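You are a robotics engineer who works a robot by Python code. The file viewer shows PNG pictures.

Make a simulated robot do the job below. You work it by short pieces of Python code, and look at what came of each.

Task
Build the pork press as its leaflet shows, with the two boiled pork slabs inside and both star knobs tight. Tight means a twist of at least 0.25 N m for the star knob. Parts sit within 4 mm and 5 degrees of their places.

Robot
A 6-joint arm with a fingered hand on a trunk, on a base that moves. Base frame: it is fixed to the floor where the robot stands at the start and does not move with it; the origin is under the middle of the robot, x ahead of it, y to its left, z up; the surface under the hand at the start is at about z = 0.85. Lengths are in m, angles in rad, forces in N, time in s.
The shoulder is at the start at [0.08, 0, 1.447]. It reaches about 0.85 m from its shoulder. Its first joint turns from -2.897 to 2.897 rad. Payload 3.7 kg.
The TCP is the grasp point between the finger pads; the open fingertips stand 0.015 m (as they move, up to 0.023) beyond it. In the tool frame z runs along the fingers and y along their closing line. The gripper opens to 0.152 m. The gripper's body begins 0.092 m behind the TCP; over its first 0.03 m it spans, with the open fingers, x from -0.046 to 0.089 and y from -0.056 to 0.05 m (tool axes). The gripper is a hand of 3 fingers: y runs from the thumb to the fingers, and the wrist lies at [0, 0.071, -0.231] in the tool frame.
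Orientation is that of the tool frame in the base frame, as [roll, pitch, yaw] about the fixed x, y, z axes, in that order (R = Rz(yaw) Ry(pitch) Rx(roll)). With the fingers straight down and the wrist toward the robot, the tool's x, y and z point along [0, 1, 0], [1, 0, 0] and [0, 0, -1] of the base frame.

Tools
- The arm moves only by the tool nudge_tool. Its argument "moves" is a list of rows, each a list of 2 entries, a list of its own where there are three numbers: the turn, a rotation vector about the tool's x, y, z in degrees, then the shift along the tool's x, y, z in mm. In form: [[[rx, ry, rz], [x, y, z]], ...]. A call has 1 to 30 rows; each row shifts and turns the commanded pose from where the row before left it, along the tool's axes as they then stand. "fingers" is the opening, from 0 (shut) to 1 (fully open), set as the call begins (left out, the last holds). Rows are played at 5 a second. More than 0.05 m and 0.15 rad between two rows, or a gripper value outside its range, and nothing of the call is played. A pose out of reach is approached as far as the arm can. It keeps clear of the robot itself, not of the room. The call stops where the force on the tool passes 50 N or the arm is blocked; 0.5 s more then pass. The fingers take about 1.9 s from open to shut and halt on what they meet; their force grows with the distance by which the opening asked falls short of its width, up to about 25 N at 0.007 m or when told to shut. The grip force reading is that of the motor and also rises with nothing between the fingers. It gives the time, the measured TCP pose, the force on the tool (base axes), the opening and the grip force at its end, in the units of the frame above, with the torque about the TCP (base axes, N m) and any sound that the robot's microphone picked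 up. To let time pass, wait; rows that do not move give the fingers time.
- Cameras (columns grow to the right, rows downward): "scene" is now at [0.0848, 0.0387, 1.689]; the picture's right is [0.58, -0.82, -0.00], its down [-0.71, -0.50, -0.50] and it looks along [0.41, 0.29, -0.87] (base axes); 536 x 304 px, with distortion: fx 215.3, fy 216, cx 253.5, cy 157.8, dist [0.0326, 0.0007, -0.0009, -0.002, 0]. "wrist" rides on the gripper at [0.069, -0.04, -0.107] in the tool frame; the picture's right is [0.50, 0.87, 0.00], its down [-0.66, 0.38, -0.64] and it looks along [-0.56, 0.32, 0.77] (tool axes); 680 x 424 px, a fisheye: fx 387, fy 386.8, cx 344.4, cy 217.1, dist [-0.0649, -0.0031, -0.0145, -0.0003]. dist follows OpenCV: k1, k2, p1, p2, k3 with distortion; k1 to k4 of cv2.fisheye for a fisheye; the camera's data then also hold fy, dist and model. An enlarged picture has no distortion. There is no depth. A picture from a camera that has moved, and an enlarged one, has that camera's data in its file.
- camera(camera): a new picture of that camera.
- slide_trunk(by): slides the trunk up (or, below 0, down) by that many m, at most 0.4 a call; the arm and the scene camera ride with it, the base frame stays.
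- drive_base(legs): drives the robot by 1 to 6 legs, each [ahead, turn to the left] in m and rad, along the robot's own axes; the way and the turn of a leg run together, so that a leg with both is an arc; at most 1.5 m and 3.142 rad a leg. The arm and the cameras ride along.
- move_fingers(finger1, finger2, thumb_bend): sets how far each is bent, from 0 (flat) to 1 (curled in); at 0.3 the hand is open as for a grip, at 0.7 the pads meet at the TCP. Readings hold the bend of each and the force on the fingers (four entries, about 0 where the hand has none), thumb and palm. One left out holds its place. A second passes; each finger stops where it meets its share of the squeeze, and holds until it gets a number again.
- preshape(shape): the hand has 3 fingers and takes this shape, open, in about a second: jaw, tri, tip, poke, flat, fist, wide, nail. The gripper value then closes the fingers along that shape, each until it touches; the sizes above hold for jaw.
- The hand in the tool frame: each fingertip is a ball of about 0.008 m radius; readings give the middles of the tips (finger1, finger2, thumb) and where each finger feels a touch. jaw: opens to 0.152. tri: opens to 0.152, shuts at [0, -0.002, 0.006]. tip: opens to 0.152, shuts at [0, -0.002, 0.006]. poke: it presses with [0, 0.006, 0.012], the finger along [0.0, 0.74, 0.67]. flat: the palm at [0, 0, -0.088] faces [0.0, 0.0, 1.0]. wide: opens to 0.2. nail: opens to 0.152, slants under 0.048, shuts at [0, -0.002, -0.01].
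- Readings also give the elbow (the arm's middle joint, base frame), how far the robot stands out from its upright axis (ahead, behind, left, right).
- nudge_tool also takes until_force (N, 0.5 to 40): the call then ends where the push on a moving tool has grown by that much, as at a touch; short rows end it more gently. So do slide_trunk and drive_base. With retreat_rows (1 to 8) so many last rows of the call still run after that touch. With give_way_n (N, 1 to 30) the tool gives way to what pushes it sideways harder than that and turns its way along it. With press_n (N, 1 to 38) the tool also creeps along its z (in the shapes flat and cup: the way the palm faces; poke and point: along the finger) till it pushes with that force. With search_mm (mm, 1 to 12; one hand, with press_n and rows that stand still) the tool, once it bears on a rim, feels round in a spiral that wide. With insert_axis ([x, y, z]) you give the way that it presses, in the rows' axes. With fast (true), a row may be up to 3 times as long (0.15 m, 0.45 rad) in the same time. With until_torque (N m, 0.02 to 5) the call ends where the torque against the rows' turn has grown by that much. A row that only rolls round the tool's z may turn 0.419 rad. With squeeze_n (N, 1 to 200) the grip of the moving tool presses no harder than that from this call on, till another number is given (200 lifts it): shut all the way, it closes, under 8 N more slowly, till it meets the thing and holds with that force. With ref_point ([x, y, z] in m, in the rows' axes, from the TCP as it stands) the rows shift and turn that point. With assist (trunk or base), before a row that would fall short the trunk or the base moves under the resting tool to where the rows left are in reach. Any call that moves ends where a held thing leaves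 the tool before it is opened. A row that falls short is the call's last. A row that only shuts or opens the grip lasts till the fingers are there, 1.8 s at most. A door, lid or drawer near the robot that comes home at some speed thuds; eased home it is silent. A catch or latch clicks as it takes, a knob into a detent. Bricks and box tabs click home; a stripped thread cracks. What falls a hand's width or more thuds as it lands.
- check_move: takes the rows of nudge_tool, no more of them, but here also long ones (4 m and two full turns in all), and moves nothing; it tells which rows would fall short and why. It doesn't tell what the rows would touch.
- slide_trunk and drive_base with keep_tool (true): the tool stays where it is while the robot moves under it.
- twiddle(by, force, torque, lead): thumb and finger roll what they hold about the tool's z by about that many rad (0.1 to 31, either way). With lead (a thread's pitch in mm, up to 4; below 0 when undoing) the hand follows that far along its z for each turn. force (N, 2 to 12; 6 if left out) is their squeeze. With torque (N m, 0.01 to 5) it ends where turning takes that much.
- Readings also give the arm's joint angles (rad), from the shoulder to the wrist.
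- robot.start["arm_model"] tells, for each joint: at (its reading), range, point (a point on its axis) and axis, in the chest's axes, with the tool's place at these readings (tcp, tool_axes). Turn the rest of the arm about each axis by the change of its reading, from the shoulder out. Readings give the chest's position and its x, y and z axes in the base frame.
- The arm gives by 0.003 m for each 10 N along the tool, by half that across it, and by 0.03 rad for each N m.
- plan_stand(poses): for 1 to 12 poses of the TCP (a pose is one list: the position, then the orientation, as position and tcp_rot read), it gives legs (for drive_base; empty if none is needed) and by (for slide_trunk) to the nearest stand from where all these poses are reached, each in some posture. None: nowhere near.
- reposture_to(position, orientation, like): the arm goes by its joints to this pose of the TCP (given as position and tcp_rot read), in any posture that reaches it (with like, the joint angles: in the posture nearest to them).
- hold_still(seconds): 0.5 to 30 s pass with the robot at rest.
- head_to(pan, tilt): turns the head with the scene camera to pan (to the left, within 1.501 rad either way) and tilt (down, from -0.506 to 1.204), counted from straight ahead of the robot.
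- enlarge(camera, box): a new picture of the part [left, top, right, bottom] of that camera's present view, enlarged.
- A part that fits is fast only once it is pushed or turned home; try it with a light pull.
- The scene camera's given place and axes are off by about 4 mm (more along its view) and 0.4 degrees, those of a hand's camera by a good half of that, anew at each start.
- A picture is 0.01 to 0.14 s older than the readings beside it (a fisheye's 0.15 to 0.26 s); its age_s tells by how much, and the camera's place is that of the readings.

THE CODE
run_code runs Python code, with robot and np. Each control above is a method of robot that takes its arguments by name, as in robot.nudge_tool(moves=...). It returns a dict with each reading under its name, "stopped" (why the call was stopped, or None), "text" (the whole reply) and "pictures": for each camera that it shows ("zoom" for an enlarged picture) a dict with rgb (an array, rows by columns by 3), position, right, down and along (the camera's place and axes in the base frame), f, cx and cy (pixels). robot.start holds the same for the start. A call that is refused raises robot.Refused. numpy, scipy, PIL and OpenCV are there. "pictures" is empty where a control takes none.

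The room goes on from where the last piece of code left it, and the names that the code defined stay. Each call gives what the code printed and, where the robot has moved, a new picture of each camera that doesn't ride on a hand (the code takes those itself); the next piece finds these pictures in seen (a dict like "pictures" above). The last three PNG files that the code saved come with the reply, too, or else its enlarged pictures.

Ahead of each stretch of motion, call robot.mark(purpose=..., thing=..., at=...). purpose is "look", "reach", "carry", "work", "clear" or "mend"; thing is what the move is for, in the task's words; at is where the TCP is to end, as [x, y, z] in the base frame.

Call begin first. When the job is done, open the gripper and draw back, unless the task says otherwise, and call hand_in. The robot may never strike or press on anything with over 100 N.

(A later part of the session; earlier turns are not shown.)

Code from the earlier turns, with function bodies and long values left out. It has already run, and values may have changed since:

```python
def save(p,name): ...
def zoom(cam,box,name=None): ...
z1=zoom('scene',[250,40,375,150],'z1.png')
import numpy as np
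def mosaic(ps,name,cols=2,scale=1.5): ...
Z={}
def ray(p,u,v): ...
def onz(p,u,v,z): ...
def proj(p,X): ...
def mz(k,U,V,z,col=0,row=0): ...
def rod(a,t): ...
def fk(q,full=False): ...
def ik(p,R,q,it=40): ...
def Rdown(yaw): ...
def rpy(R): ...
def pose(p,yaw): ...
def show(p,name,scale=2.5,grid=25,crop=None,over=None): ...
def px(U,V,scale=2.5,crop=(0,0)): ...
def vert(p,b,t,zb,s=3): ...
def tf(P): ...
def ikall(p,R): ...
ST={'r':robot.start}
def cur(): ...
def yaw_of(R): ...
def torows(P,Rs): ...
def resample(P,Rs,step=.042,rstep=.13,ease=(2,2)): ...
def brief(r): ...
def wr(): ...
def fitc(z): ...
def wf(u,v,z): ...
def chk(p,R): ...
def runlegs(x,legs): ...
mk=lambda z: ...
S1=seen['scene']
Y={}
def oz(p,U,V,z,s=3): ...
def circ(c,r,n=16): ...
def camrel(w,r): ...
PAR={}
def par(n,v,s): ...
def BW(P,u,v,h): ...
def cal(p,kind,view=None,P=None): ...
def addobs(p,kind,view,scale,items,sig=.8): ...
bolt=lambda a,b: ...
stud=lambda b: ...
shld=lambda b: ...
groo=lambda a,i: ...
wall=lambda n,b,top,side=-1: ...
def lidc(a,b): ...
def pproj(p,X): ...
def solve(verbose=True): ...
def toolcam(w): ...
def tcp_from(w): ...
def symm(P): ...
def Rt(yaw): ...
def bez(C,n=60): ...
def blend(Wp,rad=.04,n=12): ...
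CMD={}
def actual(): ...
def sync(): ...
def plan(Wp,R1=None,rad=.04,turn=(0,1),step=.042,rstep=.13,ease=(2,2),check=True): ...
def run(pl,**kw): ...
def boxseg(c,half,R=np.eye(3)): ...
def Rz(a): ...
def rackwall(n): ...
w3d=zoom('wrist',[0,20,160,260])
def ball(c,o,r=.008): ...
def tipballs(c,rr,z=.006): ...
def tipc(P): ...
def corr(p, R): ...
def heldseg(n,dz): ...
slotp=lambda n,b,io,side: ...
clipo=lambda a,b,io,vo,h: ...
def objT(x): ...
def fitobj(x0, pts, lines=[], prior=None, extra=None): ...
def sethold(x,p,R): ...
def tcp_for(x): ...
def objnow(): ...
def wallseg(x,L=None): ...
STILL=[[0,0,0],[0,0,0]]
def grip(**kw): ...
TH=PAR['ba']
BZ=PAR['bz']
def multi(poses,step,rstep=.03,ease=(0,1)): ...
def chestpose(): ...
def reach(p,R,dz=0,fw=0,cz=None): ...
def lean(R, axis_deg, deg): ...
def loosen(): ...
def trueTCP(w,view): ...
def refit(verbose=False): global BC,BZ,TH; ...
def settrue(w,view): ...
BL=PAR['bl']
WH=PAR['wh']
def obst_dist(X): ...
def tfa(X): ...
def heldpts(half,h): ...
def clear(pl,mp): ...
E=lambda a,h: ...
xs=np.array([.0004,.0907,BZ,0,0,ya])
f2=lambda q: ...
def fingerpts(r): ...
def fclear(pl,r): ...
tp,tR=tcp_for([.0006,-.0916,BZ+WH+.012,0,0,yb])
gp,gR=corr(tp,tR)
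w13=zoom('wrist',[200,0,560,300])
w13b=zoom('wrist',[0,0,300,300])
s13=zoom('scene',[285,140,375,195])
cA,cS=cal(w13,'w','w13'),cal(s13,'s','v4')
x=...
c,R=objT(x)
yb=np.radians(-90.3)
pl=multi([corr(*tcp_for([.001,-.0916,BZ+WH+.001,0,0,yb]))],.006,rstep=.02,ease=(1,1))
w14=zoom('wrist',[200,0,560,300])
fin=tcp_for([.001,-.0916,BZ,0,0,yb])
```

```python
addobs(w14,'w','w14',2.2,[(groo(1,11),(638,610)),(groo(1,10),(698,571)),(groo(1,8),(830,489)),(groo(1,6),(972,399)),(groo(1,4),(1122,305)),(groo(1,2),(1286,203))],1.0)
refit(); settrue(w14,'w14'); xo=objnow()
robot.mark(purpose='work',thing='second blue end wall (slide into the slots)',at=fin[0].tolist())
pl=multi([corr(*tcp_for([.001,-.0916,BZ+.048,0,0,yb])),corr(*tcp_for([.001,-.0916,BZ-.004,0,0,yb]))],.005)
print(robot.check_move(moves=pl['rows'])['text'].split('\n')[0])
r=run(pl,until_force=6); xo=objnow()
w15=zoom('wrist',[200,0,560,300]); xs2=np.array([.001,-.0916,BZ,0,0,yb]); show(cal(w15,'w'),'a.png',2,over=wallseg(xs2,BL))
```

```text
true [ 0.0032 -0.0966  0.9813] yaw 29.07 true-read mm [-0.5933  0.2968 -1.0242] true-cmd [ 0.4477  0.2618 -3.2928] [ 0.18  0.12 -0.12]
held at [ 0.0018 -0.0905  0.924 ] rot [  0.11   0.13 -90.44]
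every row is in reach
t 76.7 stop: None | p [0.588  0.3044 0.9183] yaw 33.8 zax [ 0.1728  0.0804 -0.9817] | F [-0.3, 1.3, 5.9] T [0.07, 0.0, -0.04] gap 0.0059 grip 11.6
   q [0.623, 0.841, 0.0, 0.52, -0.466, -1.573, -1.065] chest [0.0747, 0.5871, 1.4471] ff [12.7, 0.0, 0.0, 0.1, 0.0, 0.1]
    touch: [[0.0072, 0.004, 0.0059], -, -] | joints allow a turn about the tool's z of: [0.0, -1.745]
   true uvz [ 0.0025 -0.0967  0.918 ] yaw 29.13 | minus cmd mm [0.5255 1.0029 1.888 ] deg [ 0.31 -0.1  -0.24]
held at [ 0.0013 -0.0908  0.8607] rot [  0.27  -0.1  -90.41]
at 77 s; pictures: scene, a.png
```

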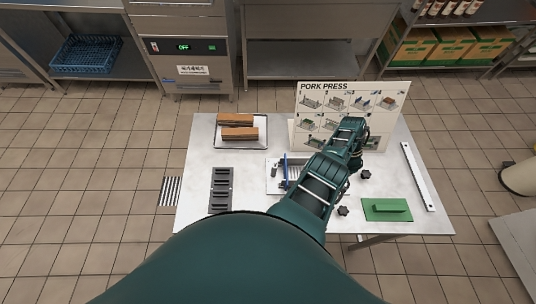

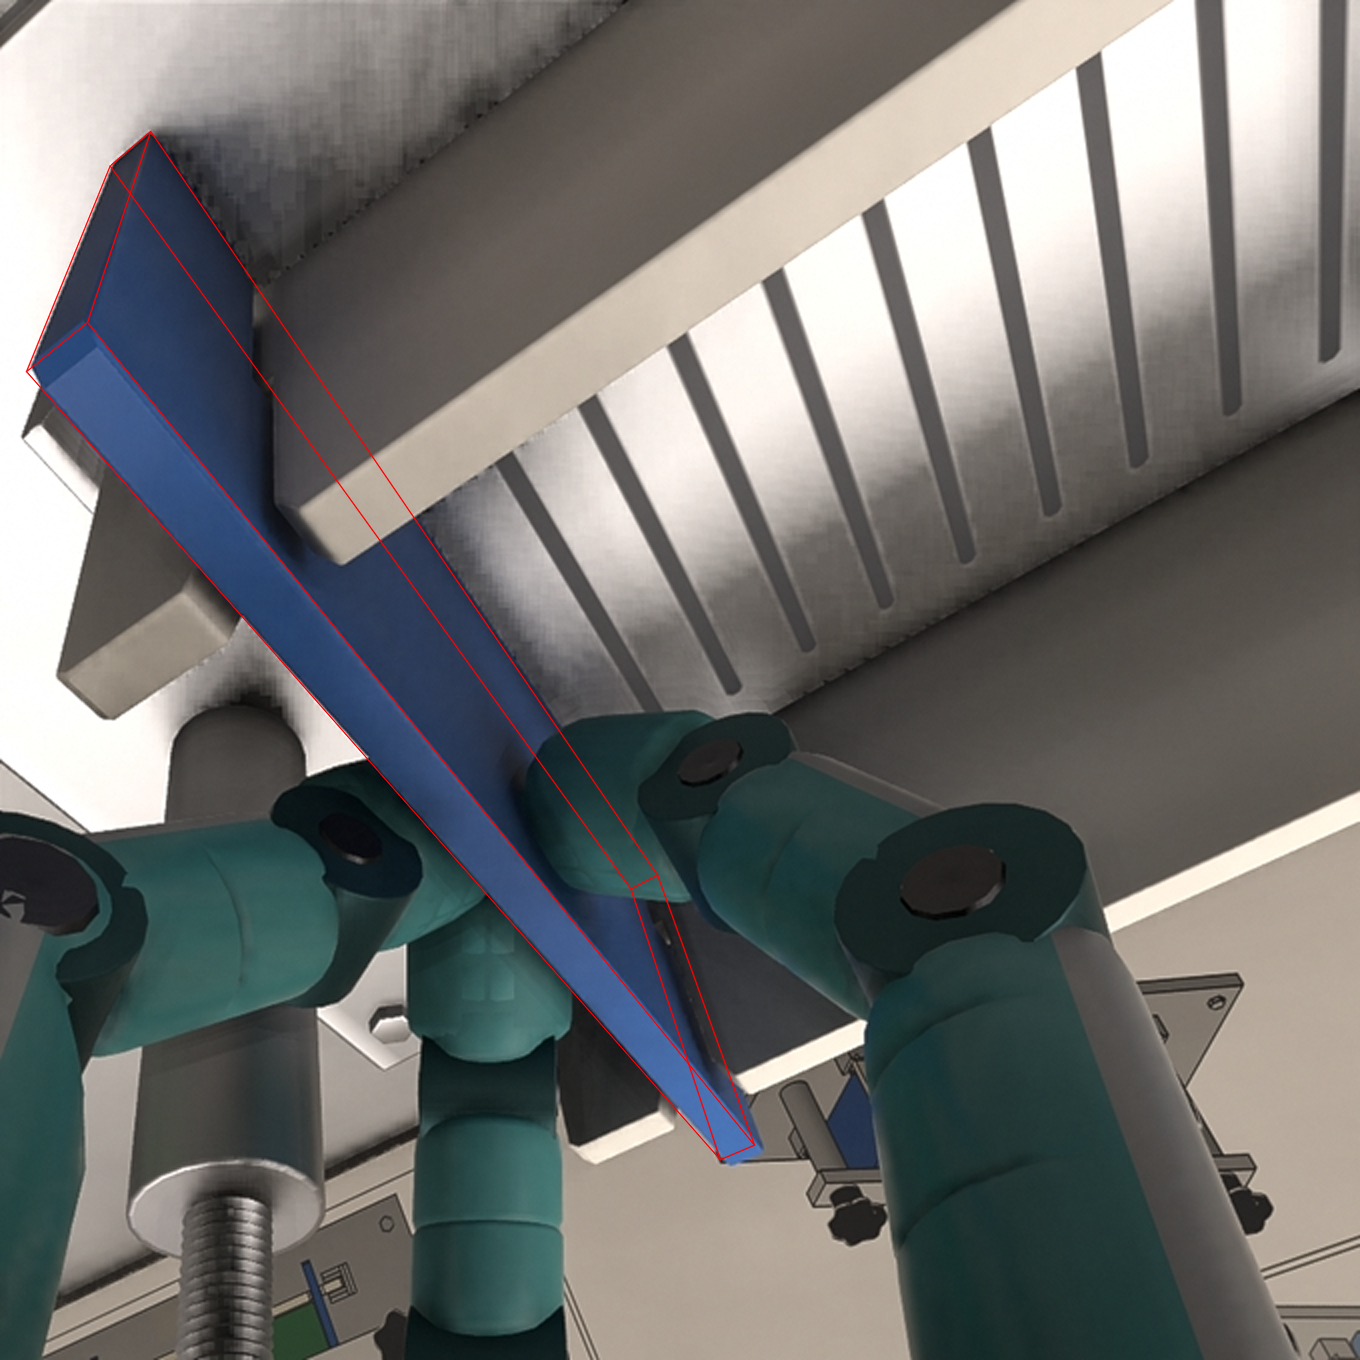

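```python
for n,v,s_ in[('P1u',.2,.02),('P1v',.29,.02),('P1a',0,.05),('P2u',.28,.02),('P2v',.32,.02),('P2a',0,.05),('kw',.02,.005),('kl',.085,.005),('kh',.048,.005),('kz',-.006,.004)]: par(n,v,s_)
def slab(n,a,b,t):
    def f(P):
        c,s=np.cos(P[n+'a']),np.sin(P[n+'a']); return BW(P,P[n+'u']+a*P['kw']*c-b*P['kl']*s,P[n+'v']+a*P['kw']*s+b*P['kl']*c,P['kz']+t*P['kh'])
    return f
addobs(Y['pork'],'s','v1',3,[(slab('P1',1,1,1),(379,401)),(slab('P1',1,-1,1),(1044,387)),(slab('P1',-1,1,1),(372,527)),(slab('P1',-1,-1,1),(1050,515)),(slab('P1',-1,1,0),(396,640)),(slab('P1',-1,-1,0),(1045,628)),
  (slab('P2',1,1,1),(320,130)),(slab('P2',1,-1,1),(953,159)),(slab('P2',-1,1,1),(300,249)),(slab('P2',-1,-1,1),(947,277)),(slab('P2',-1,1,0),(324,366))],1.5)
addobs(Z['pork'],'s','v0',3,[(slab('P1',-1,1,1),(417,366)),(slab('P1',1,1,1),(500,281)),(slab('P1',1,-1,1),(995,477)),(slab('P1',-1,-1,1),(918,566)),(slab('P1',-1,-1,0),(931,698)),(slab('P1',-1,1,0),(449,502)),
  (slab('P2',-1,1,1),(524,158)),(slab('P2',1,1,1),(608,85)),(slab('P2',1,-1,1),(1066,294)),(slab('P2',-1,-1,1),(984,373)),(slab('P2',-1,1,0),(551,296)),(slab('P2',1,-1,0),(1073,431))],2)
addobs(w3d,'w','w3',2,[(slab('P1',-1,-1,1),(381,910)),(slab('P1',1,-1,1),(330,998)),(slab('P1',-1,-1,0),(557,882)),(slab('P2',-1,-1,1),(396,1128)),(slab('P2',1,-1,1),(343,1179))],2)
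refit(True)
# leaflet corners (top corners by two views)
def tri(rays):
    A=np.zeros((3,3)); b=np.zeros(3)
    for o,d in rays: M=np.eye(3)-np.outer(d,d); A+=M; b+=M@o
    return np.linalg.solve(A,b)
c0,c1=cal(z1,'s','v0'),cal(S1,'s','v1')
print('leaflet TL',tf(tri([ray(c0,148,16),ray(c1,297,81)])),'TR',tf(tri([ray(c0,424,113),ray(c1,412,81)])),'BL',tf(tri([ray(c0,99,199),ray(c1,293,152)])))
```

```text
rms [('v1', 0.69), ('v1', 0.39), ('v1', 0.33), ('v0', 0.28), ('v0', 0.35), ('v0', 0.39), ('v0', 0.75), ('w2', 0.37), ('w2', 0.52), ('w3', 0.59), ('w3', 0.58), ('w3', 0.59), ('w3', 0.65), ('v1', 0.45), ('w4', 0.69), ('w4', 0.35), ('v2', 0.37), ('w5', 0.59), ('w5', 0.38), ('v3', 0.42), ('w7', 0.48), ('w8', 0.68), ('w8', 0.76), ('v4', 0.24), ('w9', 0.26), ('w11', 0.63), ('w13', 0.48), ('w13', 0.75), ('w14', 0.35), ('v1', 0.3), ('v0', 0.24), ('w3', 0.3)]
st0=6.0(1.4), sr0=-5.3(1.6), st1=-3.2(1.5), sr1=2.1(1.5), st2=7.0(1.6), sr2=1.7(1.5), wt0=2.7(0.3), wr0=-2.9(1.6), wt1=1.7(0.5), wr1=0.5(1.7), wt2=-1.0(0.8), wr2=-2.2(1.6), bx=579.3(0.5), by=402.8(0.5), bz=859.5(1.0), ba=84.0(1.7), bu=69.9(0.2), bv=155.1(0.3), bh=2.9(0.3), pv=137.4(0.3), ph=85.9(0.5), sh=111.2(0.4), gu=37.7(0.1), gv=75.0(0.2), cuo=58.3(0.2), cuc=48.9(0.2), cvi=99.2(0.3), cvo=118.4(0.4), wl=111.9(0.3), wh=64.6(0.3), rz=-1.0(0.5), rv=351.1(0.6), bl=70.1(0.2), L1=15.1(0.3), L2=-35.0(0.3), B1=-85.2(0.3), B2=-135.4(0.4), lu=-141.6(0.6), lv=-294.6(0.6), la=1.0(2.5), lw=44.4(0.3), ll=86.8(0.3), lz=-2.5(0.9), sv=91.1(0.3), sw=3.7(0.1), sd=31.4(0.7), ch=18.2(0.4), P1u=197.3(0.9), P1v=281.2(0.6), P1a=23.4(5.1), P2u=279.4(1.1), P2v=305.5(0.7), P2a=-53.6(6.1), kw=20.0(0.4), kl=84.0(0.4), kh=48.9(0.8), kz=-5.9(1.1)
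leaflet TL [0.2739 0.0549 1.1117] TR [ 0.2644 -0.3679  1.118 ] BL [0.1083 0.045  0.866 ]
at 77 s; pictures: none, as the robot has not moved
```

```python
def reach2(stand,cz,p,R):
    c=wf(stand[0],stand[1],cz); A=Rz(TH+np.radians(stand[2])); q=ikall(A.T@(p-c),A.T@R)
    return None if q is None else (round(float(q[1]),2),round(float(q[3]),2),round(float(q[5]),2),round(float(q[6]),2))
for stand in[(-.32,.18,-18),(-.335,.19,-15),(-.35,.2,-12)]:
    print(stand,'leg',np.hypot(stand[0]+.1934,stand[1]-.4656).round(3))
    for nm,p,R,cz in[('P1',wf(.207,.281,.90),Rt(121),1.447),('P1up',wf(.207,.281,.97),Rt(121),1.447),('P2 hover',wf(.289,.305,.99),Rt(117),1.447),('P2',wf(.289,.305,.90),Rt(117),1.35),('mid',wf(.065,.2,1.0),Rt(120),1.447),('mid',wf(.065,.13,1.0),Rt(120),1.447),
        ('far',wf(.032,0,.94),Rt(120),1.447),('near',wf(-.013,0,.94),Rt(120),1.447),('near up',wf(-.013,0,1.0),Rt(120),1.447)]:
        print('   ',nm,reach2(stand,cz,p,R))
a=zoom('scene',[378,92,406,116]); show(a,'a.png',2.5)
a=zoom('wrist',[500,300,680,424]); show(a,'b.png',2)
```

```text
(-0.32, 0.18, -18) leg 0.312
    P1 (0.49, 1.09, -1.5, -1.67)
    P1up (0.5, 1.35, -1.71, -1.84)
    P2 hover (0.86, 0.73, -1.54, -1.63)
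    P2 (0.86, 0.76, -1.56, -1.65)
    mid (0.07, 2.11, -1.94, -2.09)
    mid (0.02, 2.17, -1.82, -2.26)
    far (-0.09, 2.05, -1.4, -2.51)
    near (-0.22, 2.17, -1.36, -2.58)
    near up (-0.15, 2.35, -1.59, -2.67)
(-0.335, 0.19, -15) leg 0.31
    P1 (0.52, 1.04, -1.46, -1.69)
    P1up (0.52, 1.31, -1.67, -1.86)
    P2 hover (0.91, 0.62, -1.47, -1.62)
    P2 (0.91, 0.66, -1.5, -1.65)
    mid (0.09, 2.08, -1.9, -2.13)
    mid (0.06, 2.13, -1.79, -2.29)
    far (-0.04, 2.0, -1.38, -2.54)
    near (-0.16, 2.12, -1.36, -2.6)
    near up (-0.09, 2.29, -1.59, -2.69)
(-0.35, 0.2, -12) leg 0.308
    P1 (0.55, 0.98, -1.42, -1.7)
    P1up (0.55, 1.26, -1.63, -1.87)
    P2 hover (0.99, 0.44, -1.38, -1.59)
    P2 (0.97, 0.51, -1.42, -1.62)
    mid (0.12, 2.05, -1.86, -2.16)
    mid (0.09, 2.08, -1.76, -2.32)
    far (0.01, 1.94, -1.37, -2.56)
    near (-0.1, 2.06, -1.35, -2.63)
    near up (-0.04, 2.24, -1.58, -2.71)
at 77 s; pictures: a.png, b.png
```

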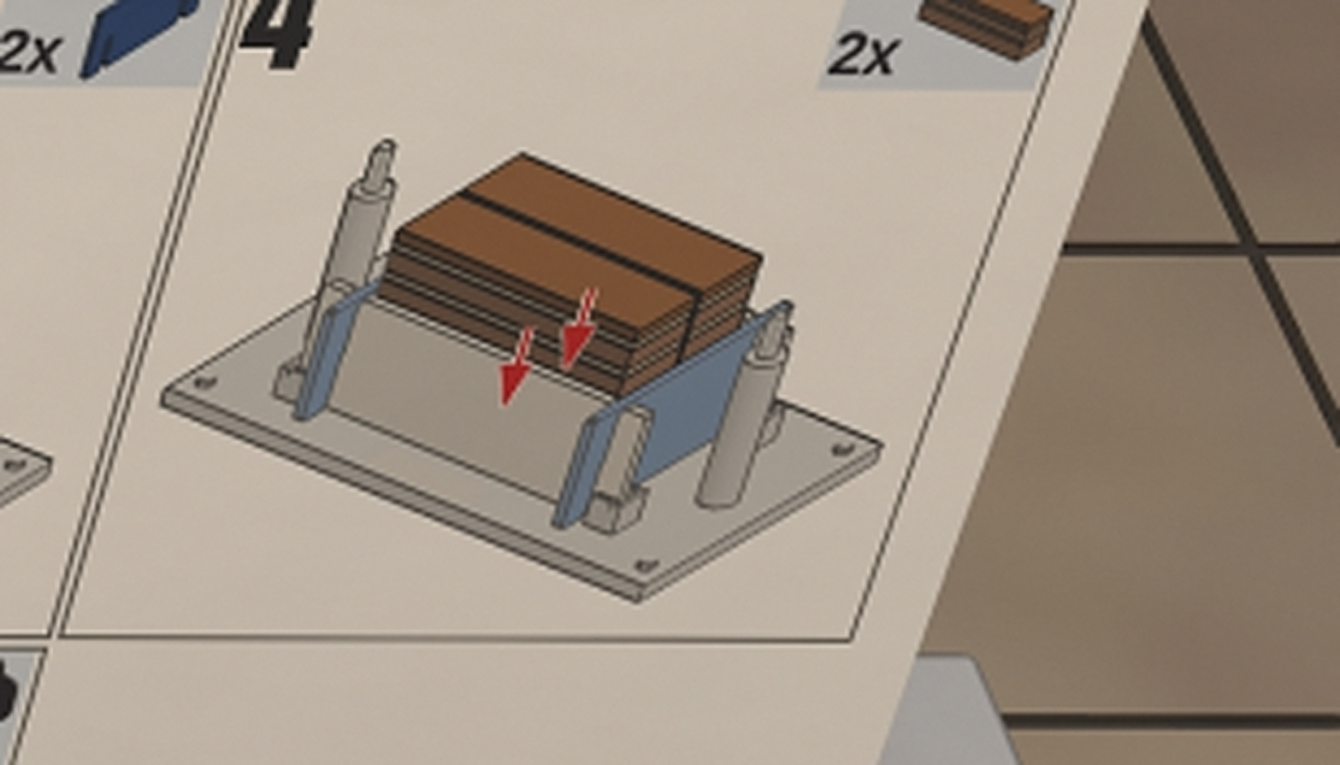

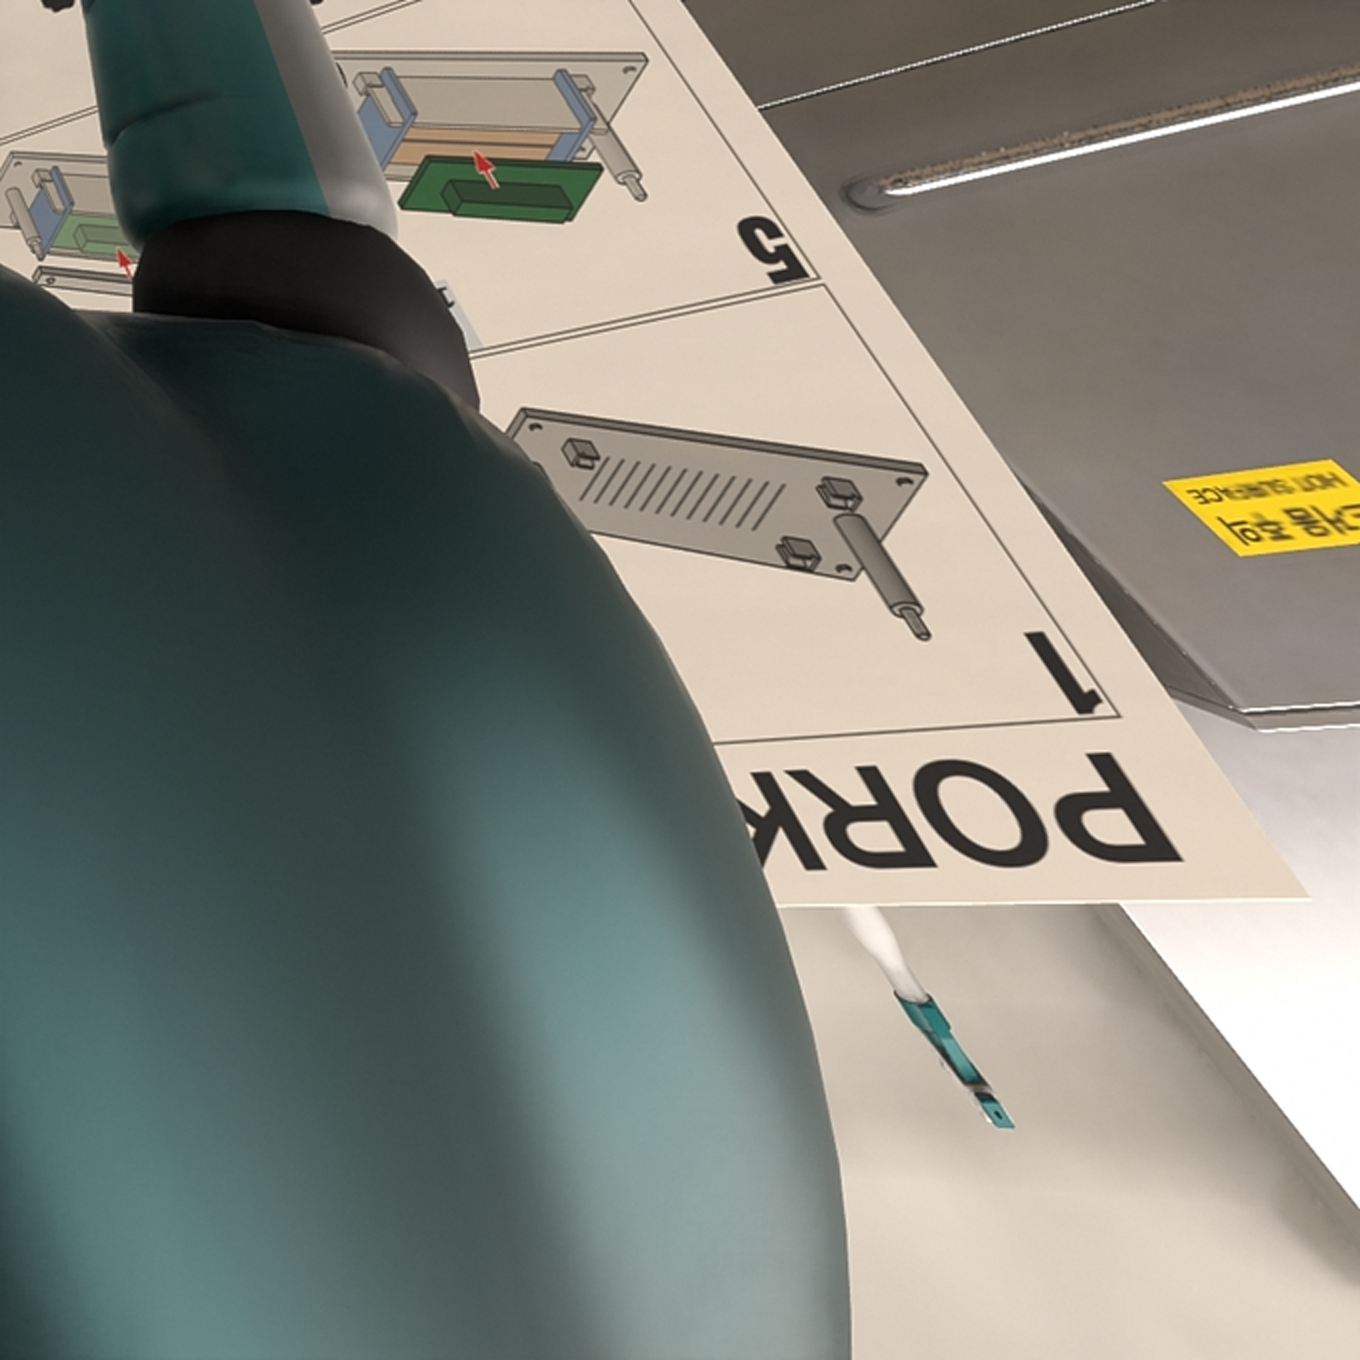

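```python
robot.mark(purpose='clear',thing='second blue end wall',at=(CMD['p']+[0,0,.075]).tolist())
pl=plan([CMD['p']+[0,0,.075]],step=.025,ease=(1,1)); pl['rows']=[STILL]+pl['rows']
r=run(pl,fingers=0.17)
g=wf(.01,.45,.985)
pl=plan([wf(-.02,-.02,1.005),wf(-.02,.2,1.005),g],Rt(136),rad=[.05,.1],turn=(0,.62),step=.044,rstep=.145)
print(fclear(pl,.05)); print([f2(reach(p,R)) for p,R in zip(pl['P'],pl['Rs'])])
```

```text
5 rows: every row is in reach
t 79.3 stop: None | p [0.5886 0.3049 0.9909] yaw 33.8 zax [ 0.1717  0.082  -0.9817] | F [-0.1, 1.1, -0.3] T [0.03, -0.05, 0.0] gap 0.0263 grip 0.0
   q [0.621, 0.768, 0.0, 0.953, -0.494, -1.895, -1.232] chest [0.0742, 0.5869, 1.4462] ff [0.0, 0.1, 0.0, 0.1, 0.1, 0.1]
    joints allow a turn about the tool's z of: [0.873, -1.745]
   true uvz [ 0.0019 -0.0971  0.9905] yaw 29.06 | minus cmd mm [-0.0018  0.6468 -0.656 ] deg [ 0.29  0.12 -0.28]
20 rows: every row is in reach
[0.027 0.031 0.04  0.056 0.074 0.09  0.075 0.064 0.039 0.025 0.032 0.021 0.015 0.03  0.057 0.096 0.136 0.177 0.217 0.245 0.258]
[(0.96, -1.9, -1.24), (1.04, -1.91, -1.29), (1.17, -1.93, -1.38), (1.33, -1.95, -1.52), (1.46, -1.95, -1.64), (1.57, -1.94, -1.74), (1.65, -1.92, -1.83), (1.72, -1.89, -1.91), (1.78, -1.87, -1.98), (1.82, -1.84, -2.06), (1.86, -1.81, -2.12), (1.89, -1.78, -2.18), (1.91, -1.74, -2.25), (1.92, -1.71, -2.31), (1.91, -1.67, -2.37), (1.86, -1.69, -2.29), (1.77, -1.71, -2.2), (1.67, -1.73, -2.1), (1.54, -1.73, -2.0), (1.44, -1.72, -1.94), (1.38, -1.71, -1.9)]
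at 79 s; pictures: scene
```

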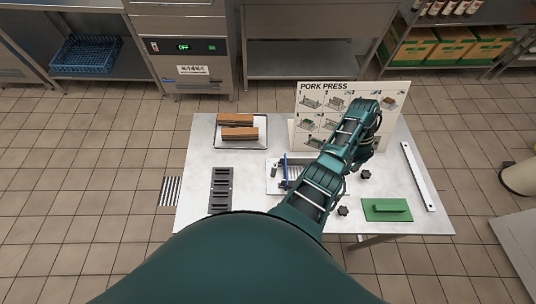

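```python
robot.mark(purpose='reach',thing='near pork slab',at=wf(.207,.281,.98).tolist())
r=run(pl,fingers=0.55)
s16=zoom('scene',[262,150,352,200]); show(cal(s16,'s','v4'),'a.png',3,over=wallseg(xs,BL)+wallseg(xs2,BL))
if not r['stopped']:
    r=brief(robot.drive_base(legs=[[.02,-.267],[.137,0]])); print(r['robot x, y, heading'],tf(r['chest position']))
    sync(); ST['p'],ST['R'],ST['w']=actual(); print(tf(ST['p']),yaw_of(ST['R'])-np.degrees(TH))
    def slabseg(n):
        P=PAR; return boxseg(BW(P,P[n+'u'],P[n+'v'],P['kz']+P['kh']/2),[P['kw'],P['kl'],P['kh']/2],Rz(P['ba']+P[n+'a']))
    w17=zoom('wrist',[100,0,500,200]); show(cal(w17,'w'),'b.png',2,over=slabseg('P1')+slabseg('P2'))
```

```text
t 83.8 stop: None | p [0.5506 0.8515 0.9866] yaw 140.6 zax [-0.0048  0.0014 -1.    ] | F [1.0, 0.8, -0.6] T [0.0, 0.02, 0.01] gap 0.0829 grip 0.1
   q [-0.635, 0.513, 0.0, 1.384, -0.691, -1.723, -1.902] chest [0.0742, 0.5872, 1.4462] ff [0.1, 0.0, 0.1, 0.0, 0.1, 0.0]
    joints allow a turn about the tool's z of: [0.524, -1.047]
   true uvz [0.011  0.4501 0.9871] yaw 135.78 | minus cmd mm [0.96   0.0739 2.0659] deg [ 0.22  0.19 -0.22]
t 86.5 stop: None | p [0.7652 0.6879 0.9855] yaw 125.2 zax [-0.0082  0.0047 -1.    ] | F [-0.2, -0.3, -0.2] T [0.0, 0.02, 0.04] gap 0.0829 grip 0.1
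   q [-0.634, 0.513, 0.0, 1.386, -0.689, -1.721, -1.904] chest [0.2365, 0.5594, 1.4475] ff [0.1, 0.1, 0.0, 0.0, 0.0, 0.0]
[0.2365, 0.5614, -0.181] [-0.3284  0.1848  1.4475]
[0.2102 0.2697 0.9849] 120.39680310478167
at 86 s; pictures: scene, a.png, b.png
```

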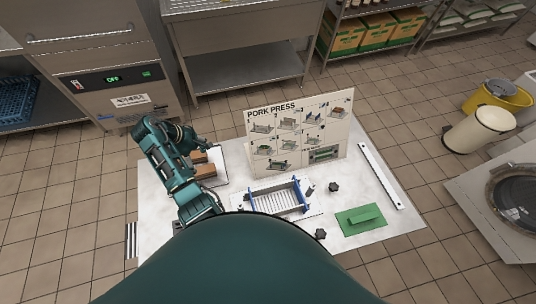

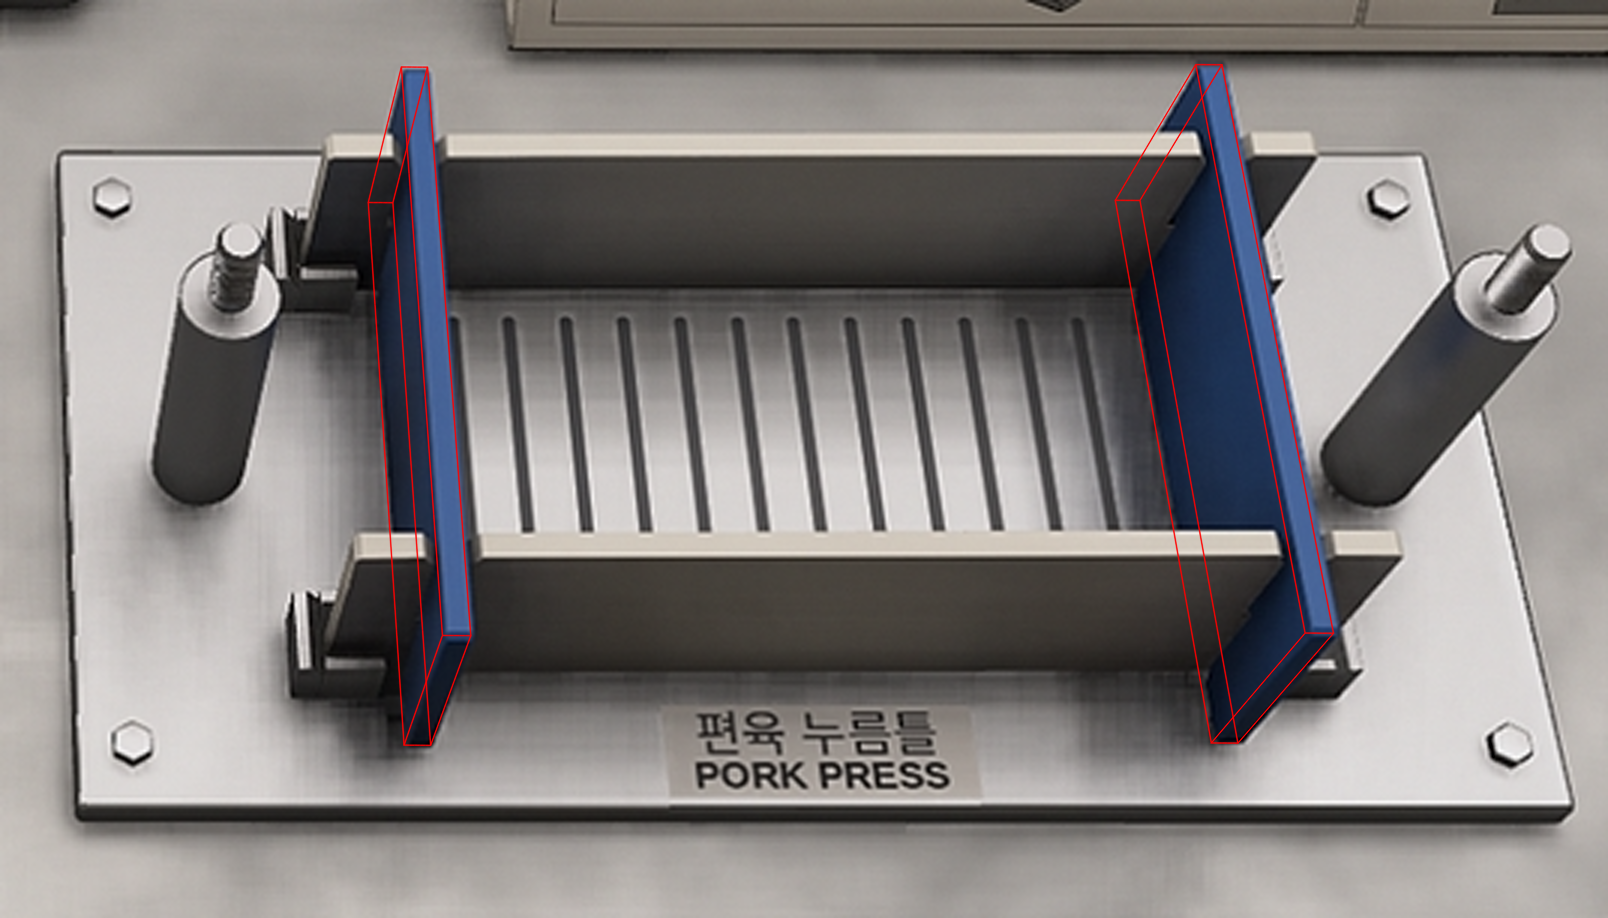

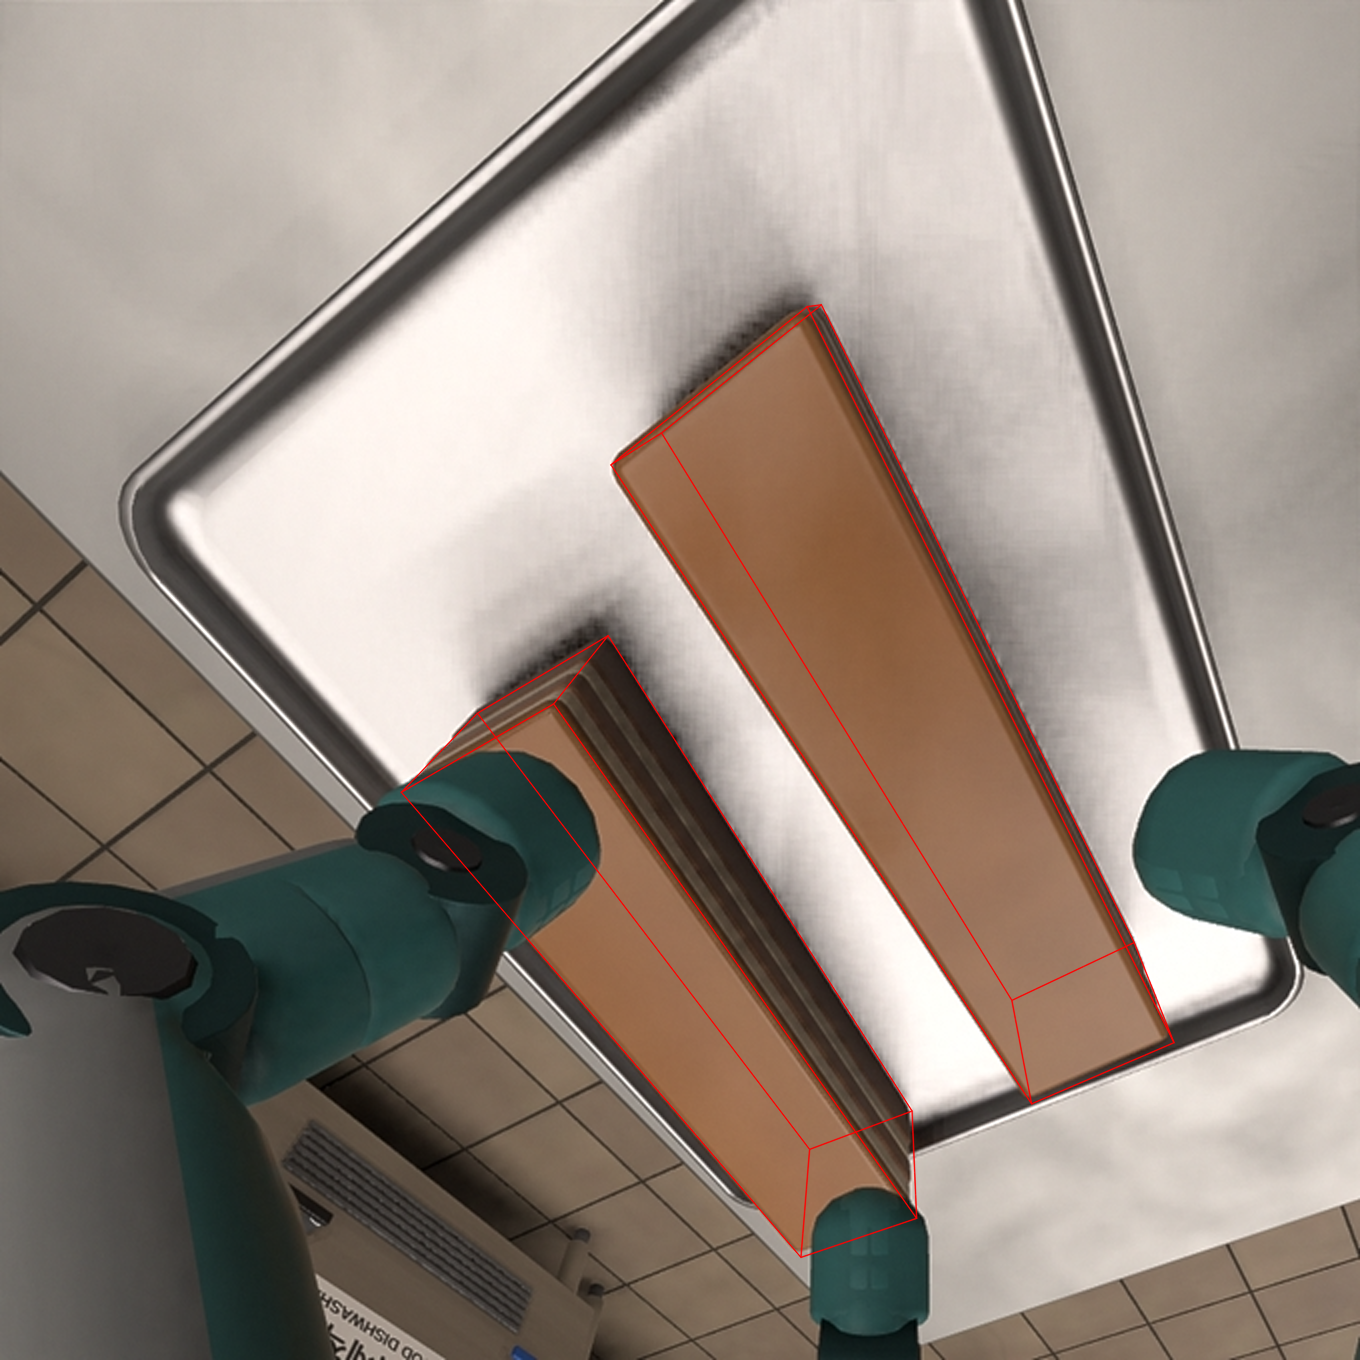

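```python
KW,KL,KH=PAR['kw'],PAR['kl'],PAR['kh']
def slabgrip(n,depth=.009):
    a=PAR[n+'a']; return wf(PAR[n+'u']+.0093*np.cos(a),PAR[n+'v']+.0093*np.sin(a),BZ+PAR['kz']+KH-depth+.006),Rt(120+np.degrees(a))
g,gR=slabgrip('P1')
robot.mark(purpose='reach',thing='near pork slab',at=g.tolist())
pl=plan([g+[0,0,.04],g],gR,rad=.02,step=.02,ease=(1,3),turn=(0,.5))
r=run(pl,until_force=None) if False else run(pl)
w18=zoom('wrist',[100,0,500,200]); show(cal(w18,'w'),'a.png',2,over=slabseg('P1')+slabseg('P2')); print(tf(g))
```

```text
7 rows: every row is in reach
t 88.4 stop: None | p [0.7606 0.6999 0.9008] yaw 126.1 zax [ 0.0025 -0.0051 -1.    ] | F [-0.6, -0.3, -0.6] T [0.0, 0.0, 0.0] gap 0.0829 grip 0.0
   q [-0.665, 0.506, 0.0, 1.068, -0.698, -1.478, -1.686] chest [0.2352, 0.5588, 1.446] ff [0.0, 0.0, 0.0, 0.1, 0.0, 0.0]
    joints allow a turn about the tool's z of: [0.873, -1.047]
   true uvz [0.2062 0.2825 0.9002] yaw 121.43 | minus cmd mm [-0.3807  1.0789  0.7009] deg [-0.34 -0.17  0.09]
[0.2066 0.2815 0.8995]
at 88 s; pictures: scene, a.png
```

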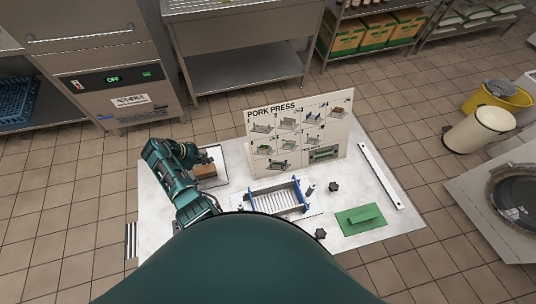

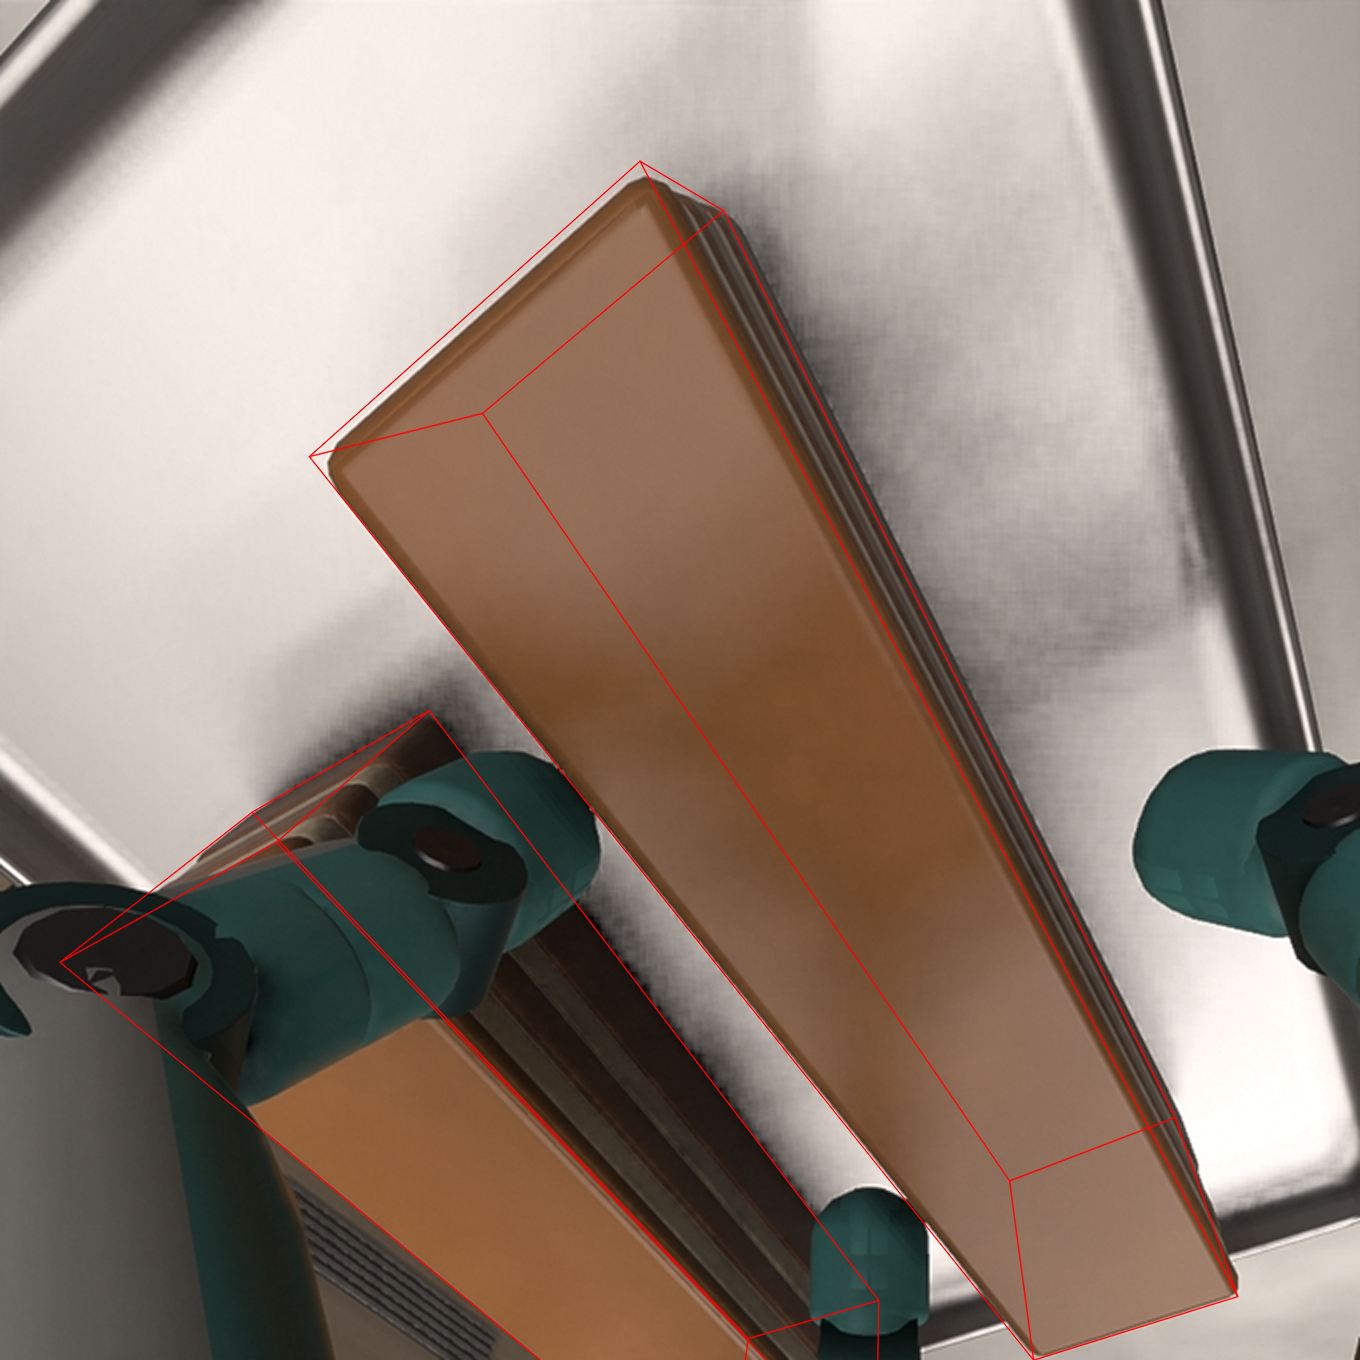

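```python
r=grip(squeeze_n=15)
w19=zoom('wrist',[100,0,500,200]); show(cal(w19,'w'),'a.png',2,over=slabseg('P1'))
```

```text
t 90.5 stop: None | p [0.7621 0.7004 0.9001] yaw 126.1 zax [ 0.0041 -0.0039 -1.    ] | F [1.4, 0.4, 0.2] T [0.02, 0.01, -0.04] gap 0.0476 grip 0.0
   q [-0.665, 0.506, 0.0, 1.068, -0.698, -1.48, -1.686] chest [0.2353, 0.559, 1.446] ff [1.7, 2.8, 0.1, 0.1, 0.2, 0.1]
    mean force: [0.53, -0.21, 0.33] | touch: [[0.0296, 0.0173, 0.0072], [-0.0202, 0.0182, 0.0078], [0.0069, -0.0277, 0.0058]] | joints allow a turn about the tool's z of: [0.873, -1.047]
[[0.0348, 0.02, 0.0068], [-0.0253, 0.0149, 0.0079], [0.0006, -0.0319, 0.0058]] [0.53, 0.58, 0.58]
[0.2068 0.2828 0.9007] 121.40229948017827
at 90 s; pictures: scene, a.png
```

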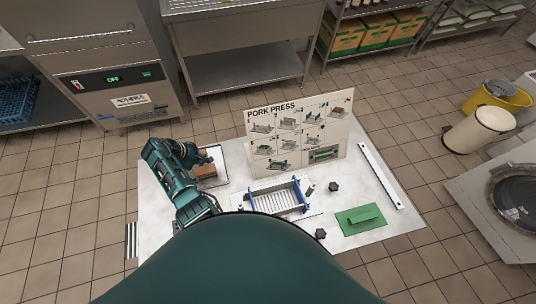

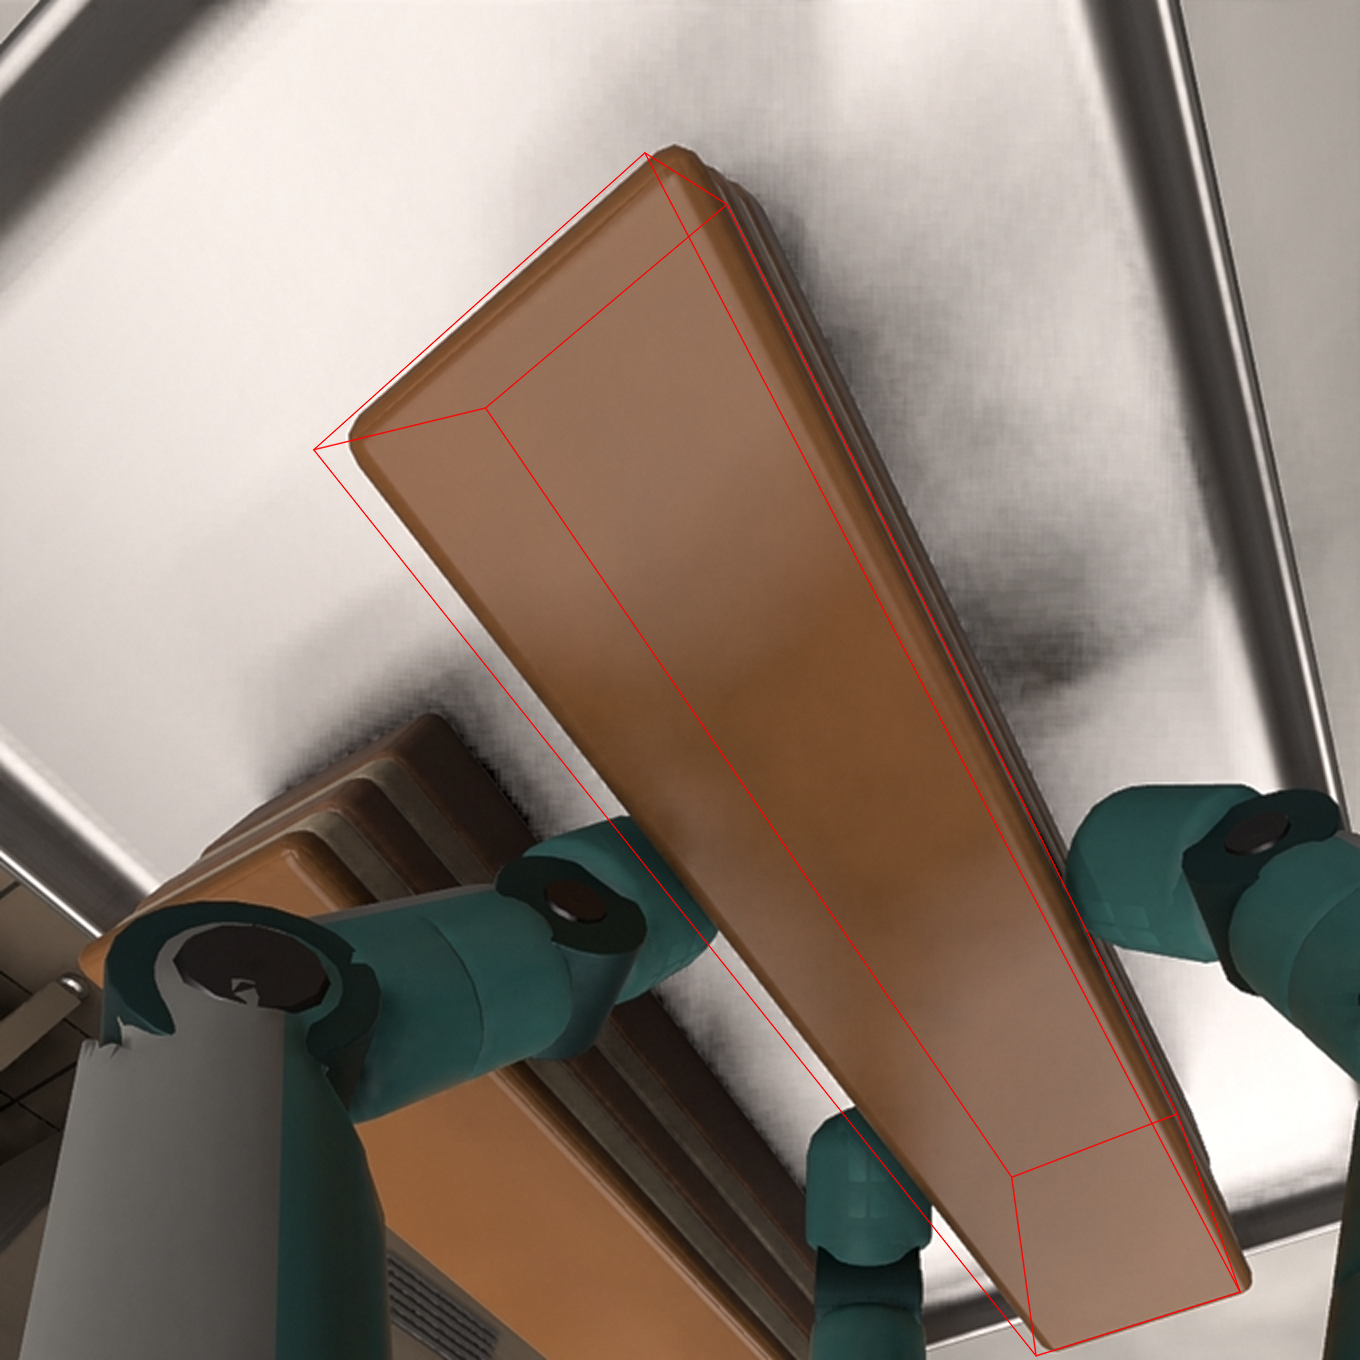

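```python
r=brief(robot.hold_still(seconds=0.5)); print(r['fingertips'])
if r['grasp_force']>10:
    robot.mark(purpose='carry',thing='near pork slab',at=wf(.034,0,.94).tolist())
    pl=plan([CMD['p']+[0,0,.015]],step=.008,ease=(1,0),check=False); pl['rows']+=[STILL,STILL]
    r=run(pl); print(r['fingertips'])
w20=zoom('wrist',[100,0,500,200]); show(cal(w20,'w'),'a.png',2,over=[s_+[0,0,.015] for s_ in slabseg('P1')])
```

```text
t 91.0 stop: None | p [0.7602 0.7004 0.9   ] yaw 126.1 zax [ 0.0025 -0.0051 -1.    ] | F [0.3, 0.9, -0.9] T [0.02, -0.02, 0.0] gap 0.045 grip 14.9
   q [-0.665, 0.506, 0.0, 1.066, -0.698, -1.478, -1.686] chest [0.2354, 0.5591, 1.446] ff [11.9, 8.3, 0.0, 0.0, 4.2, 0.0]
    mean force: [0.79, 0.82, 0.34] | touch: [[0.0305, 0.0174, 0.0061], [-0.0152, 0.0143, 0.007], [0.0049, -0.0227, 0.0035]]
[[0.0351, 0.0198, 0.0062], [-0.0201, 0.0119, 0.0063], [-0.0002, -0.0247, 0.004]]
t 92.3 stop: None | p [0.7604 0.6991 0.9156] yaw 126.1 zax [ 0.0041 -0.0039 -1.    ] | F [-0.1, 1.0, -3.2] T [0.0, -0.05, 0.01] gap 0.0433 grip 14.9
   q [-0.665, 0.496, 0.0, 1.147, -0.695, -1.529, -1.73] chest [0.235, 0.5598, 1.4466] ff [17.2, 11.7, 0.1, 0.0, 5.3, 0.0]
    mean force: [-0.12, 0.01, -3.06] | touch: [[0.031, 0.0178, 0.0058], [-0.0125, 0.0133, 0.0063], [0.005, -0.0182, 0.0031]] | joints allow a turn about the tool's z of: [1.047, -1.047]
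   true uvz [0.2069 0.2801 0.9166] yaw 121.36 | minus cmd mm [ 0.2649 -1.3891  2.1111] deg [-0.27 -0.2   0.02]
[[0.0351, 0.0198, 0.0062], [-0.0171, 0.01, 0.0045], [-0.0003, -0.0203, 0.0027]]
at 92 s; pictures: scene, a.png
```

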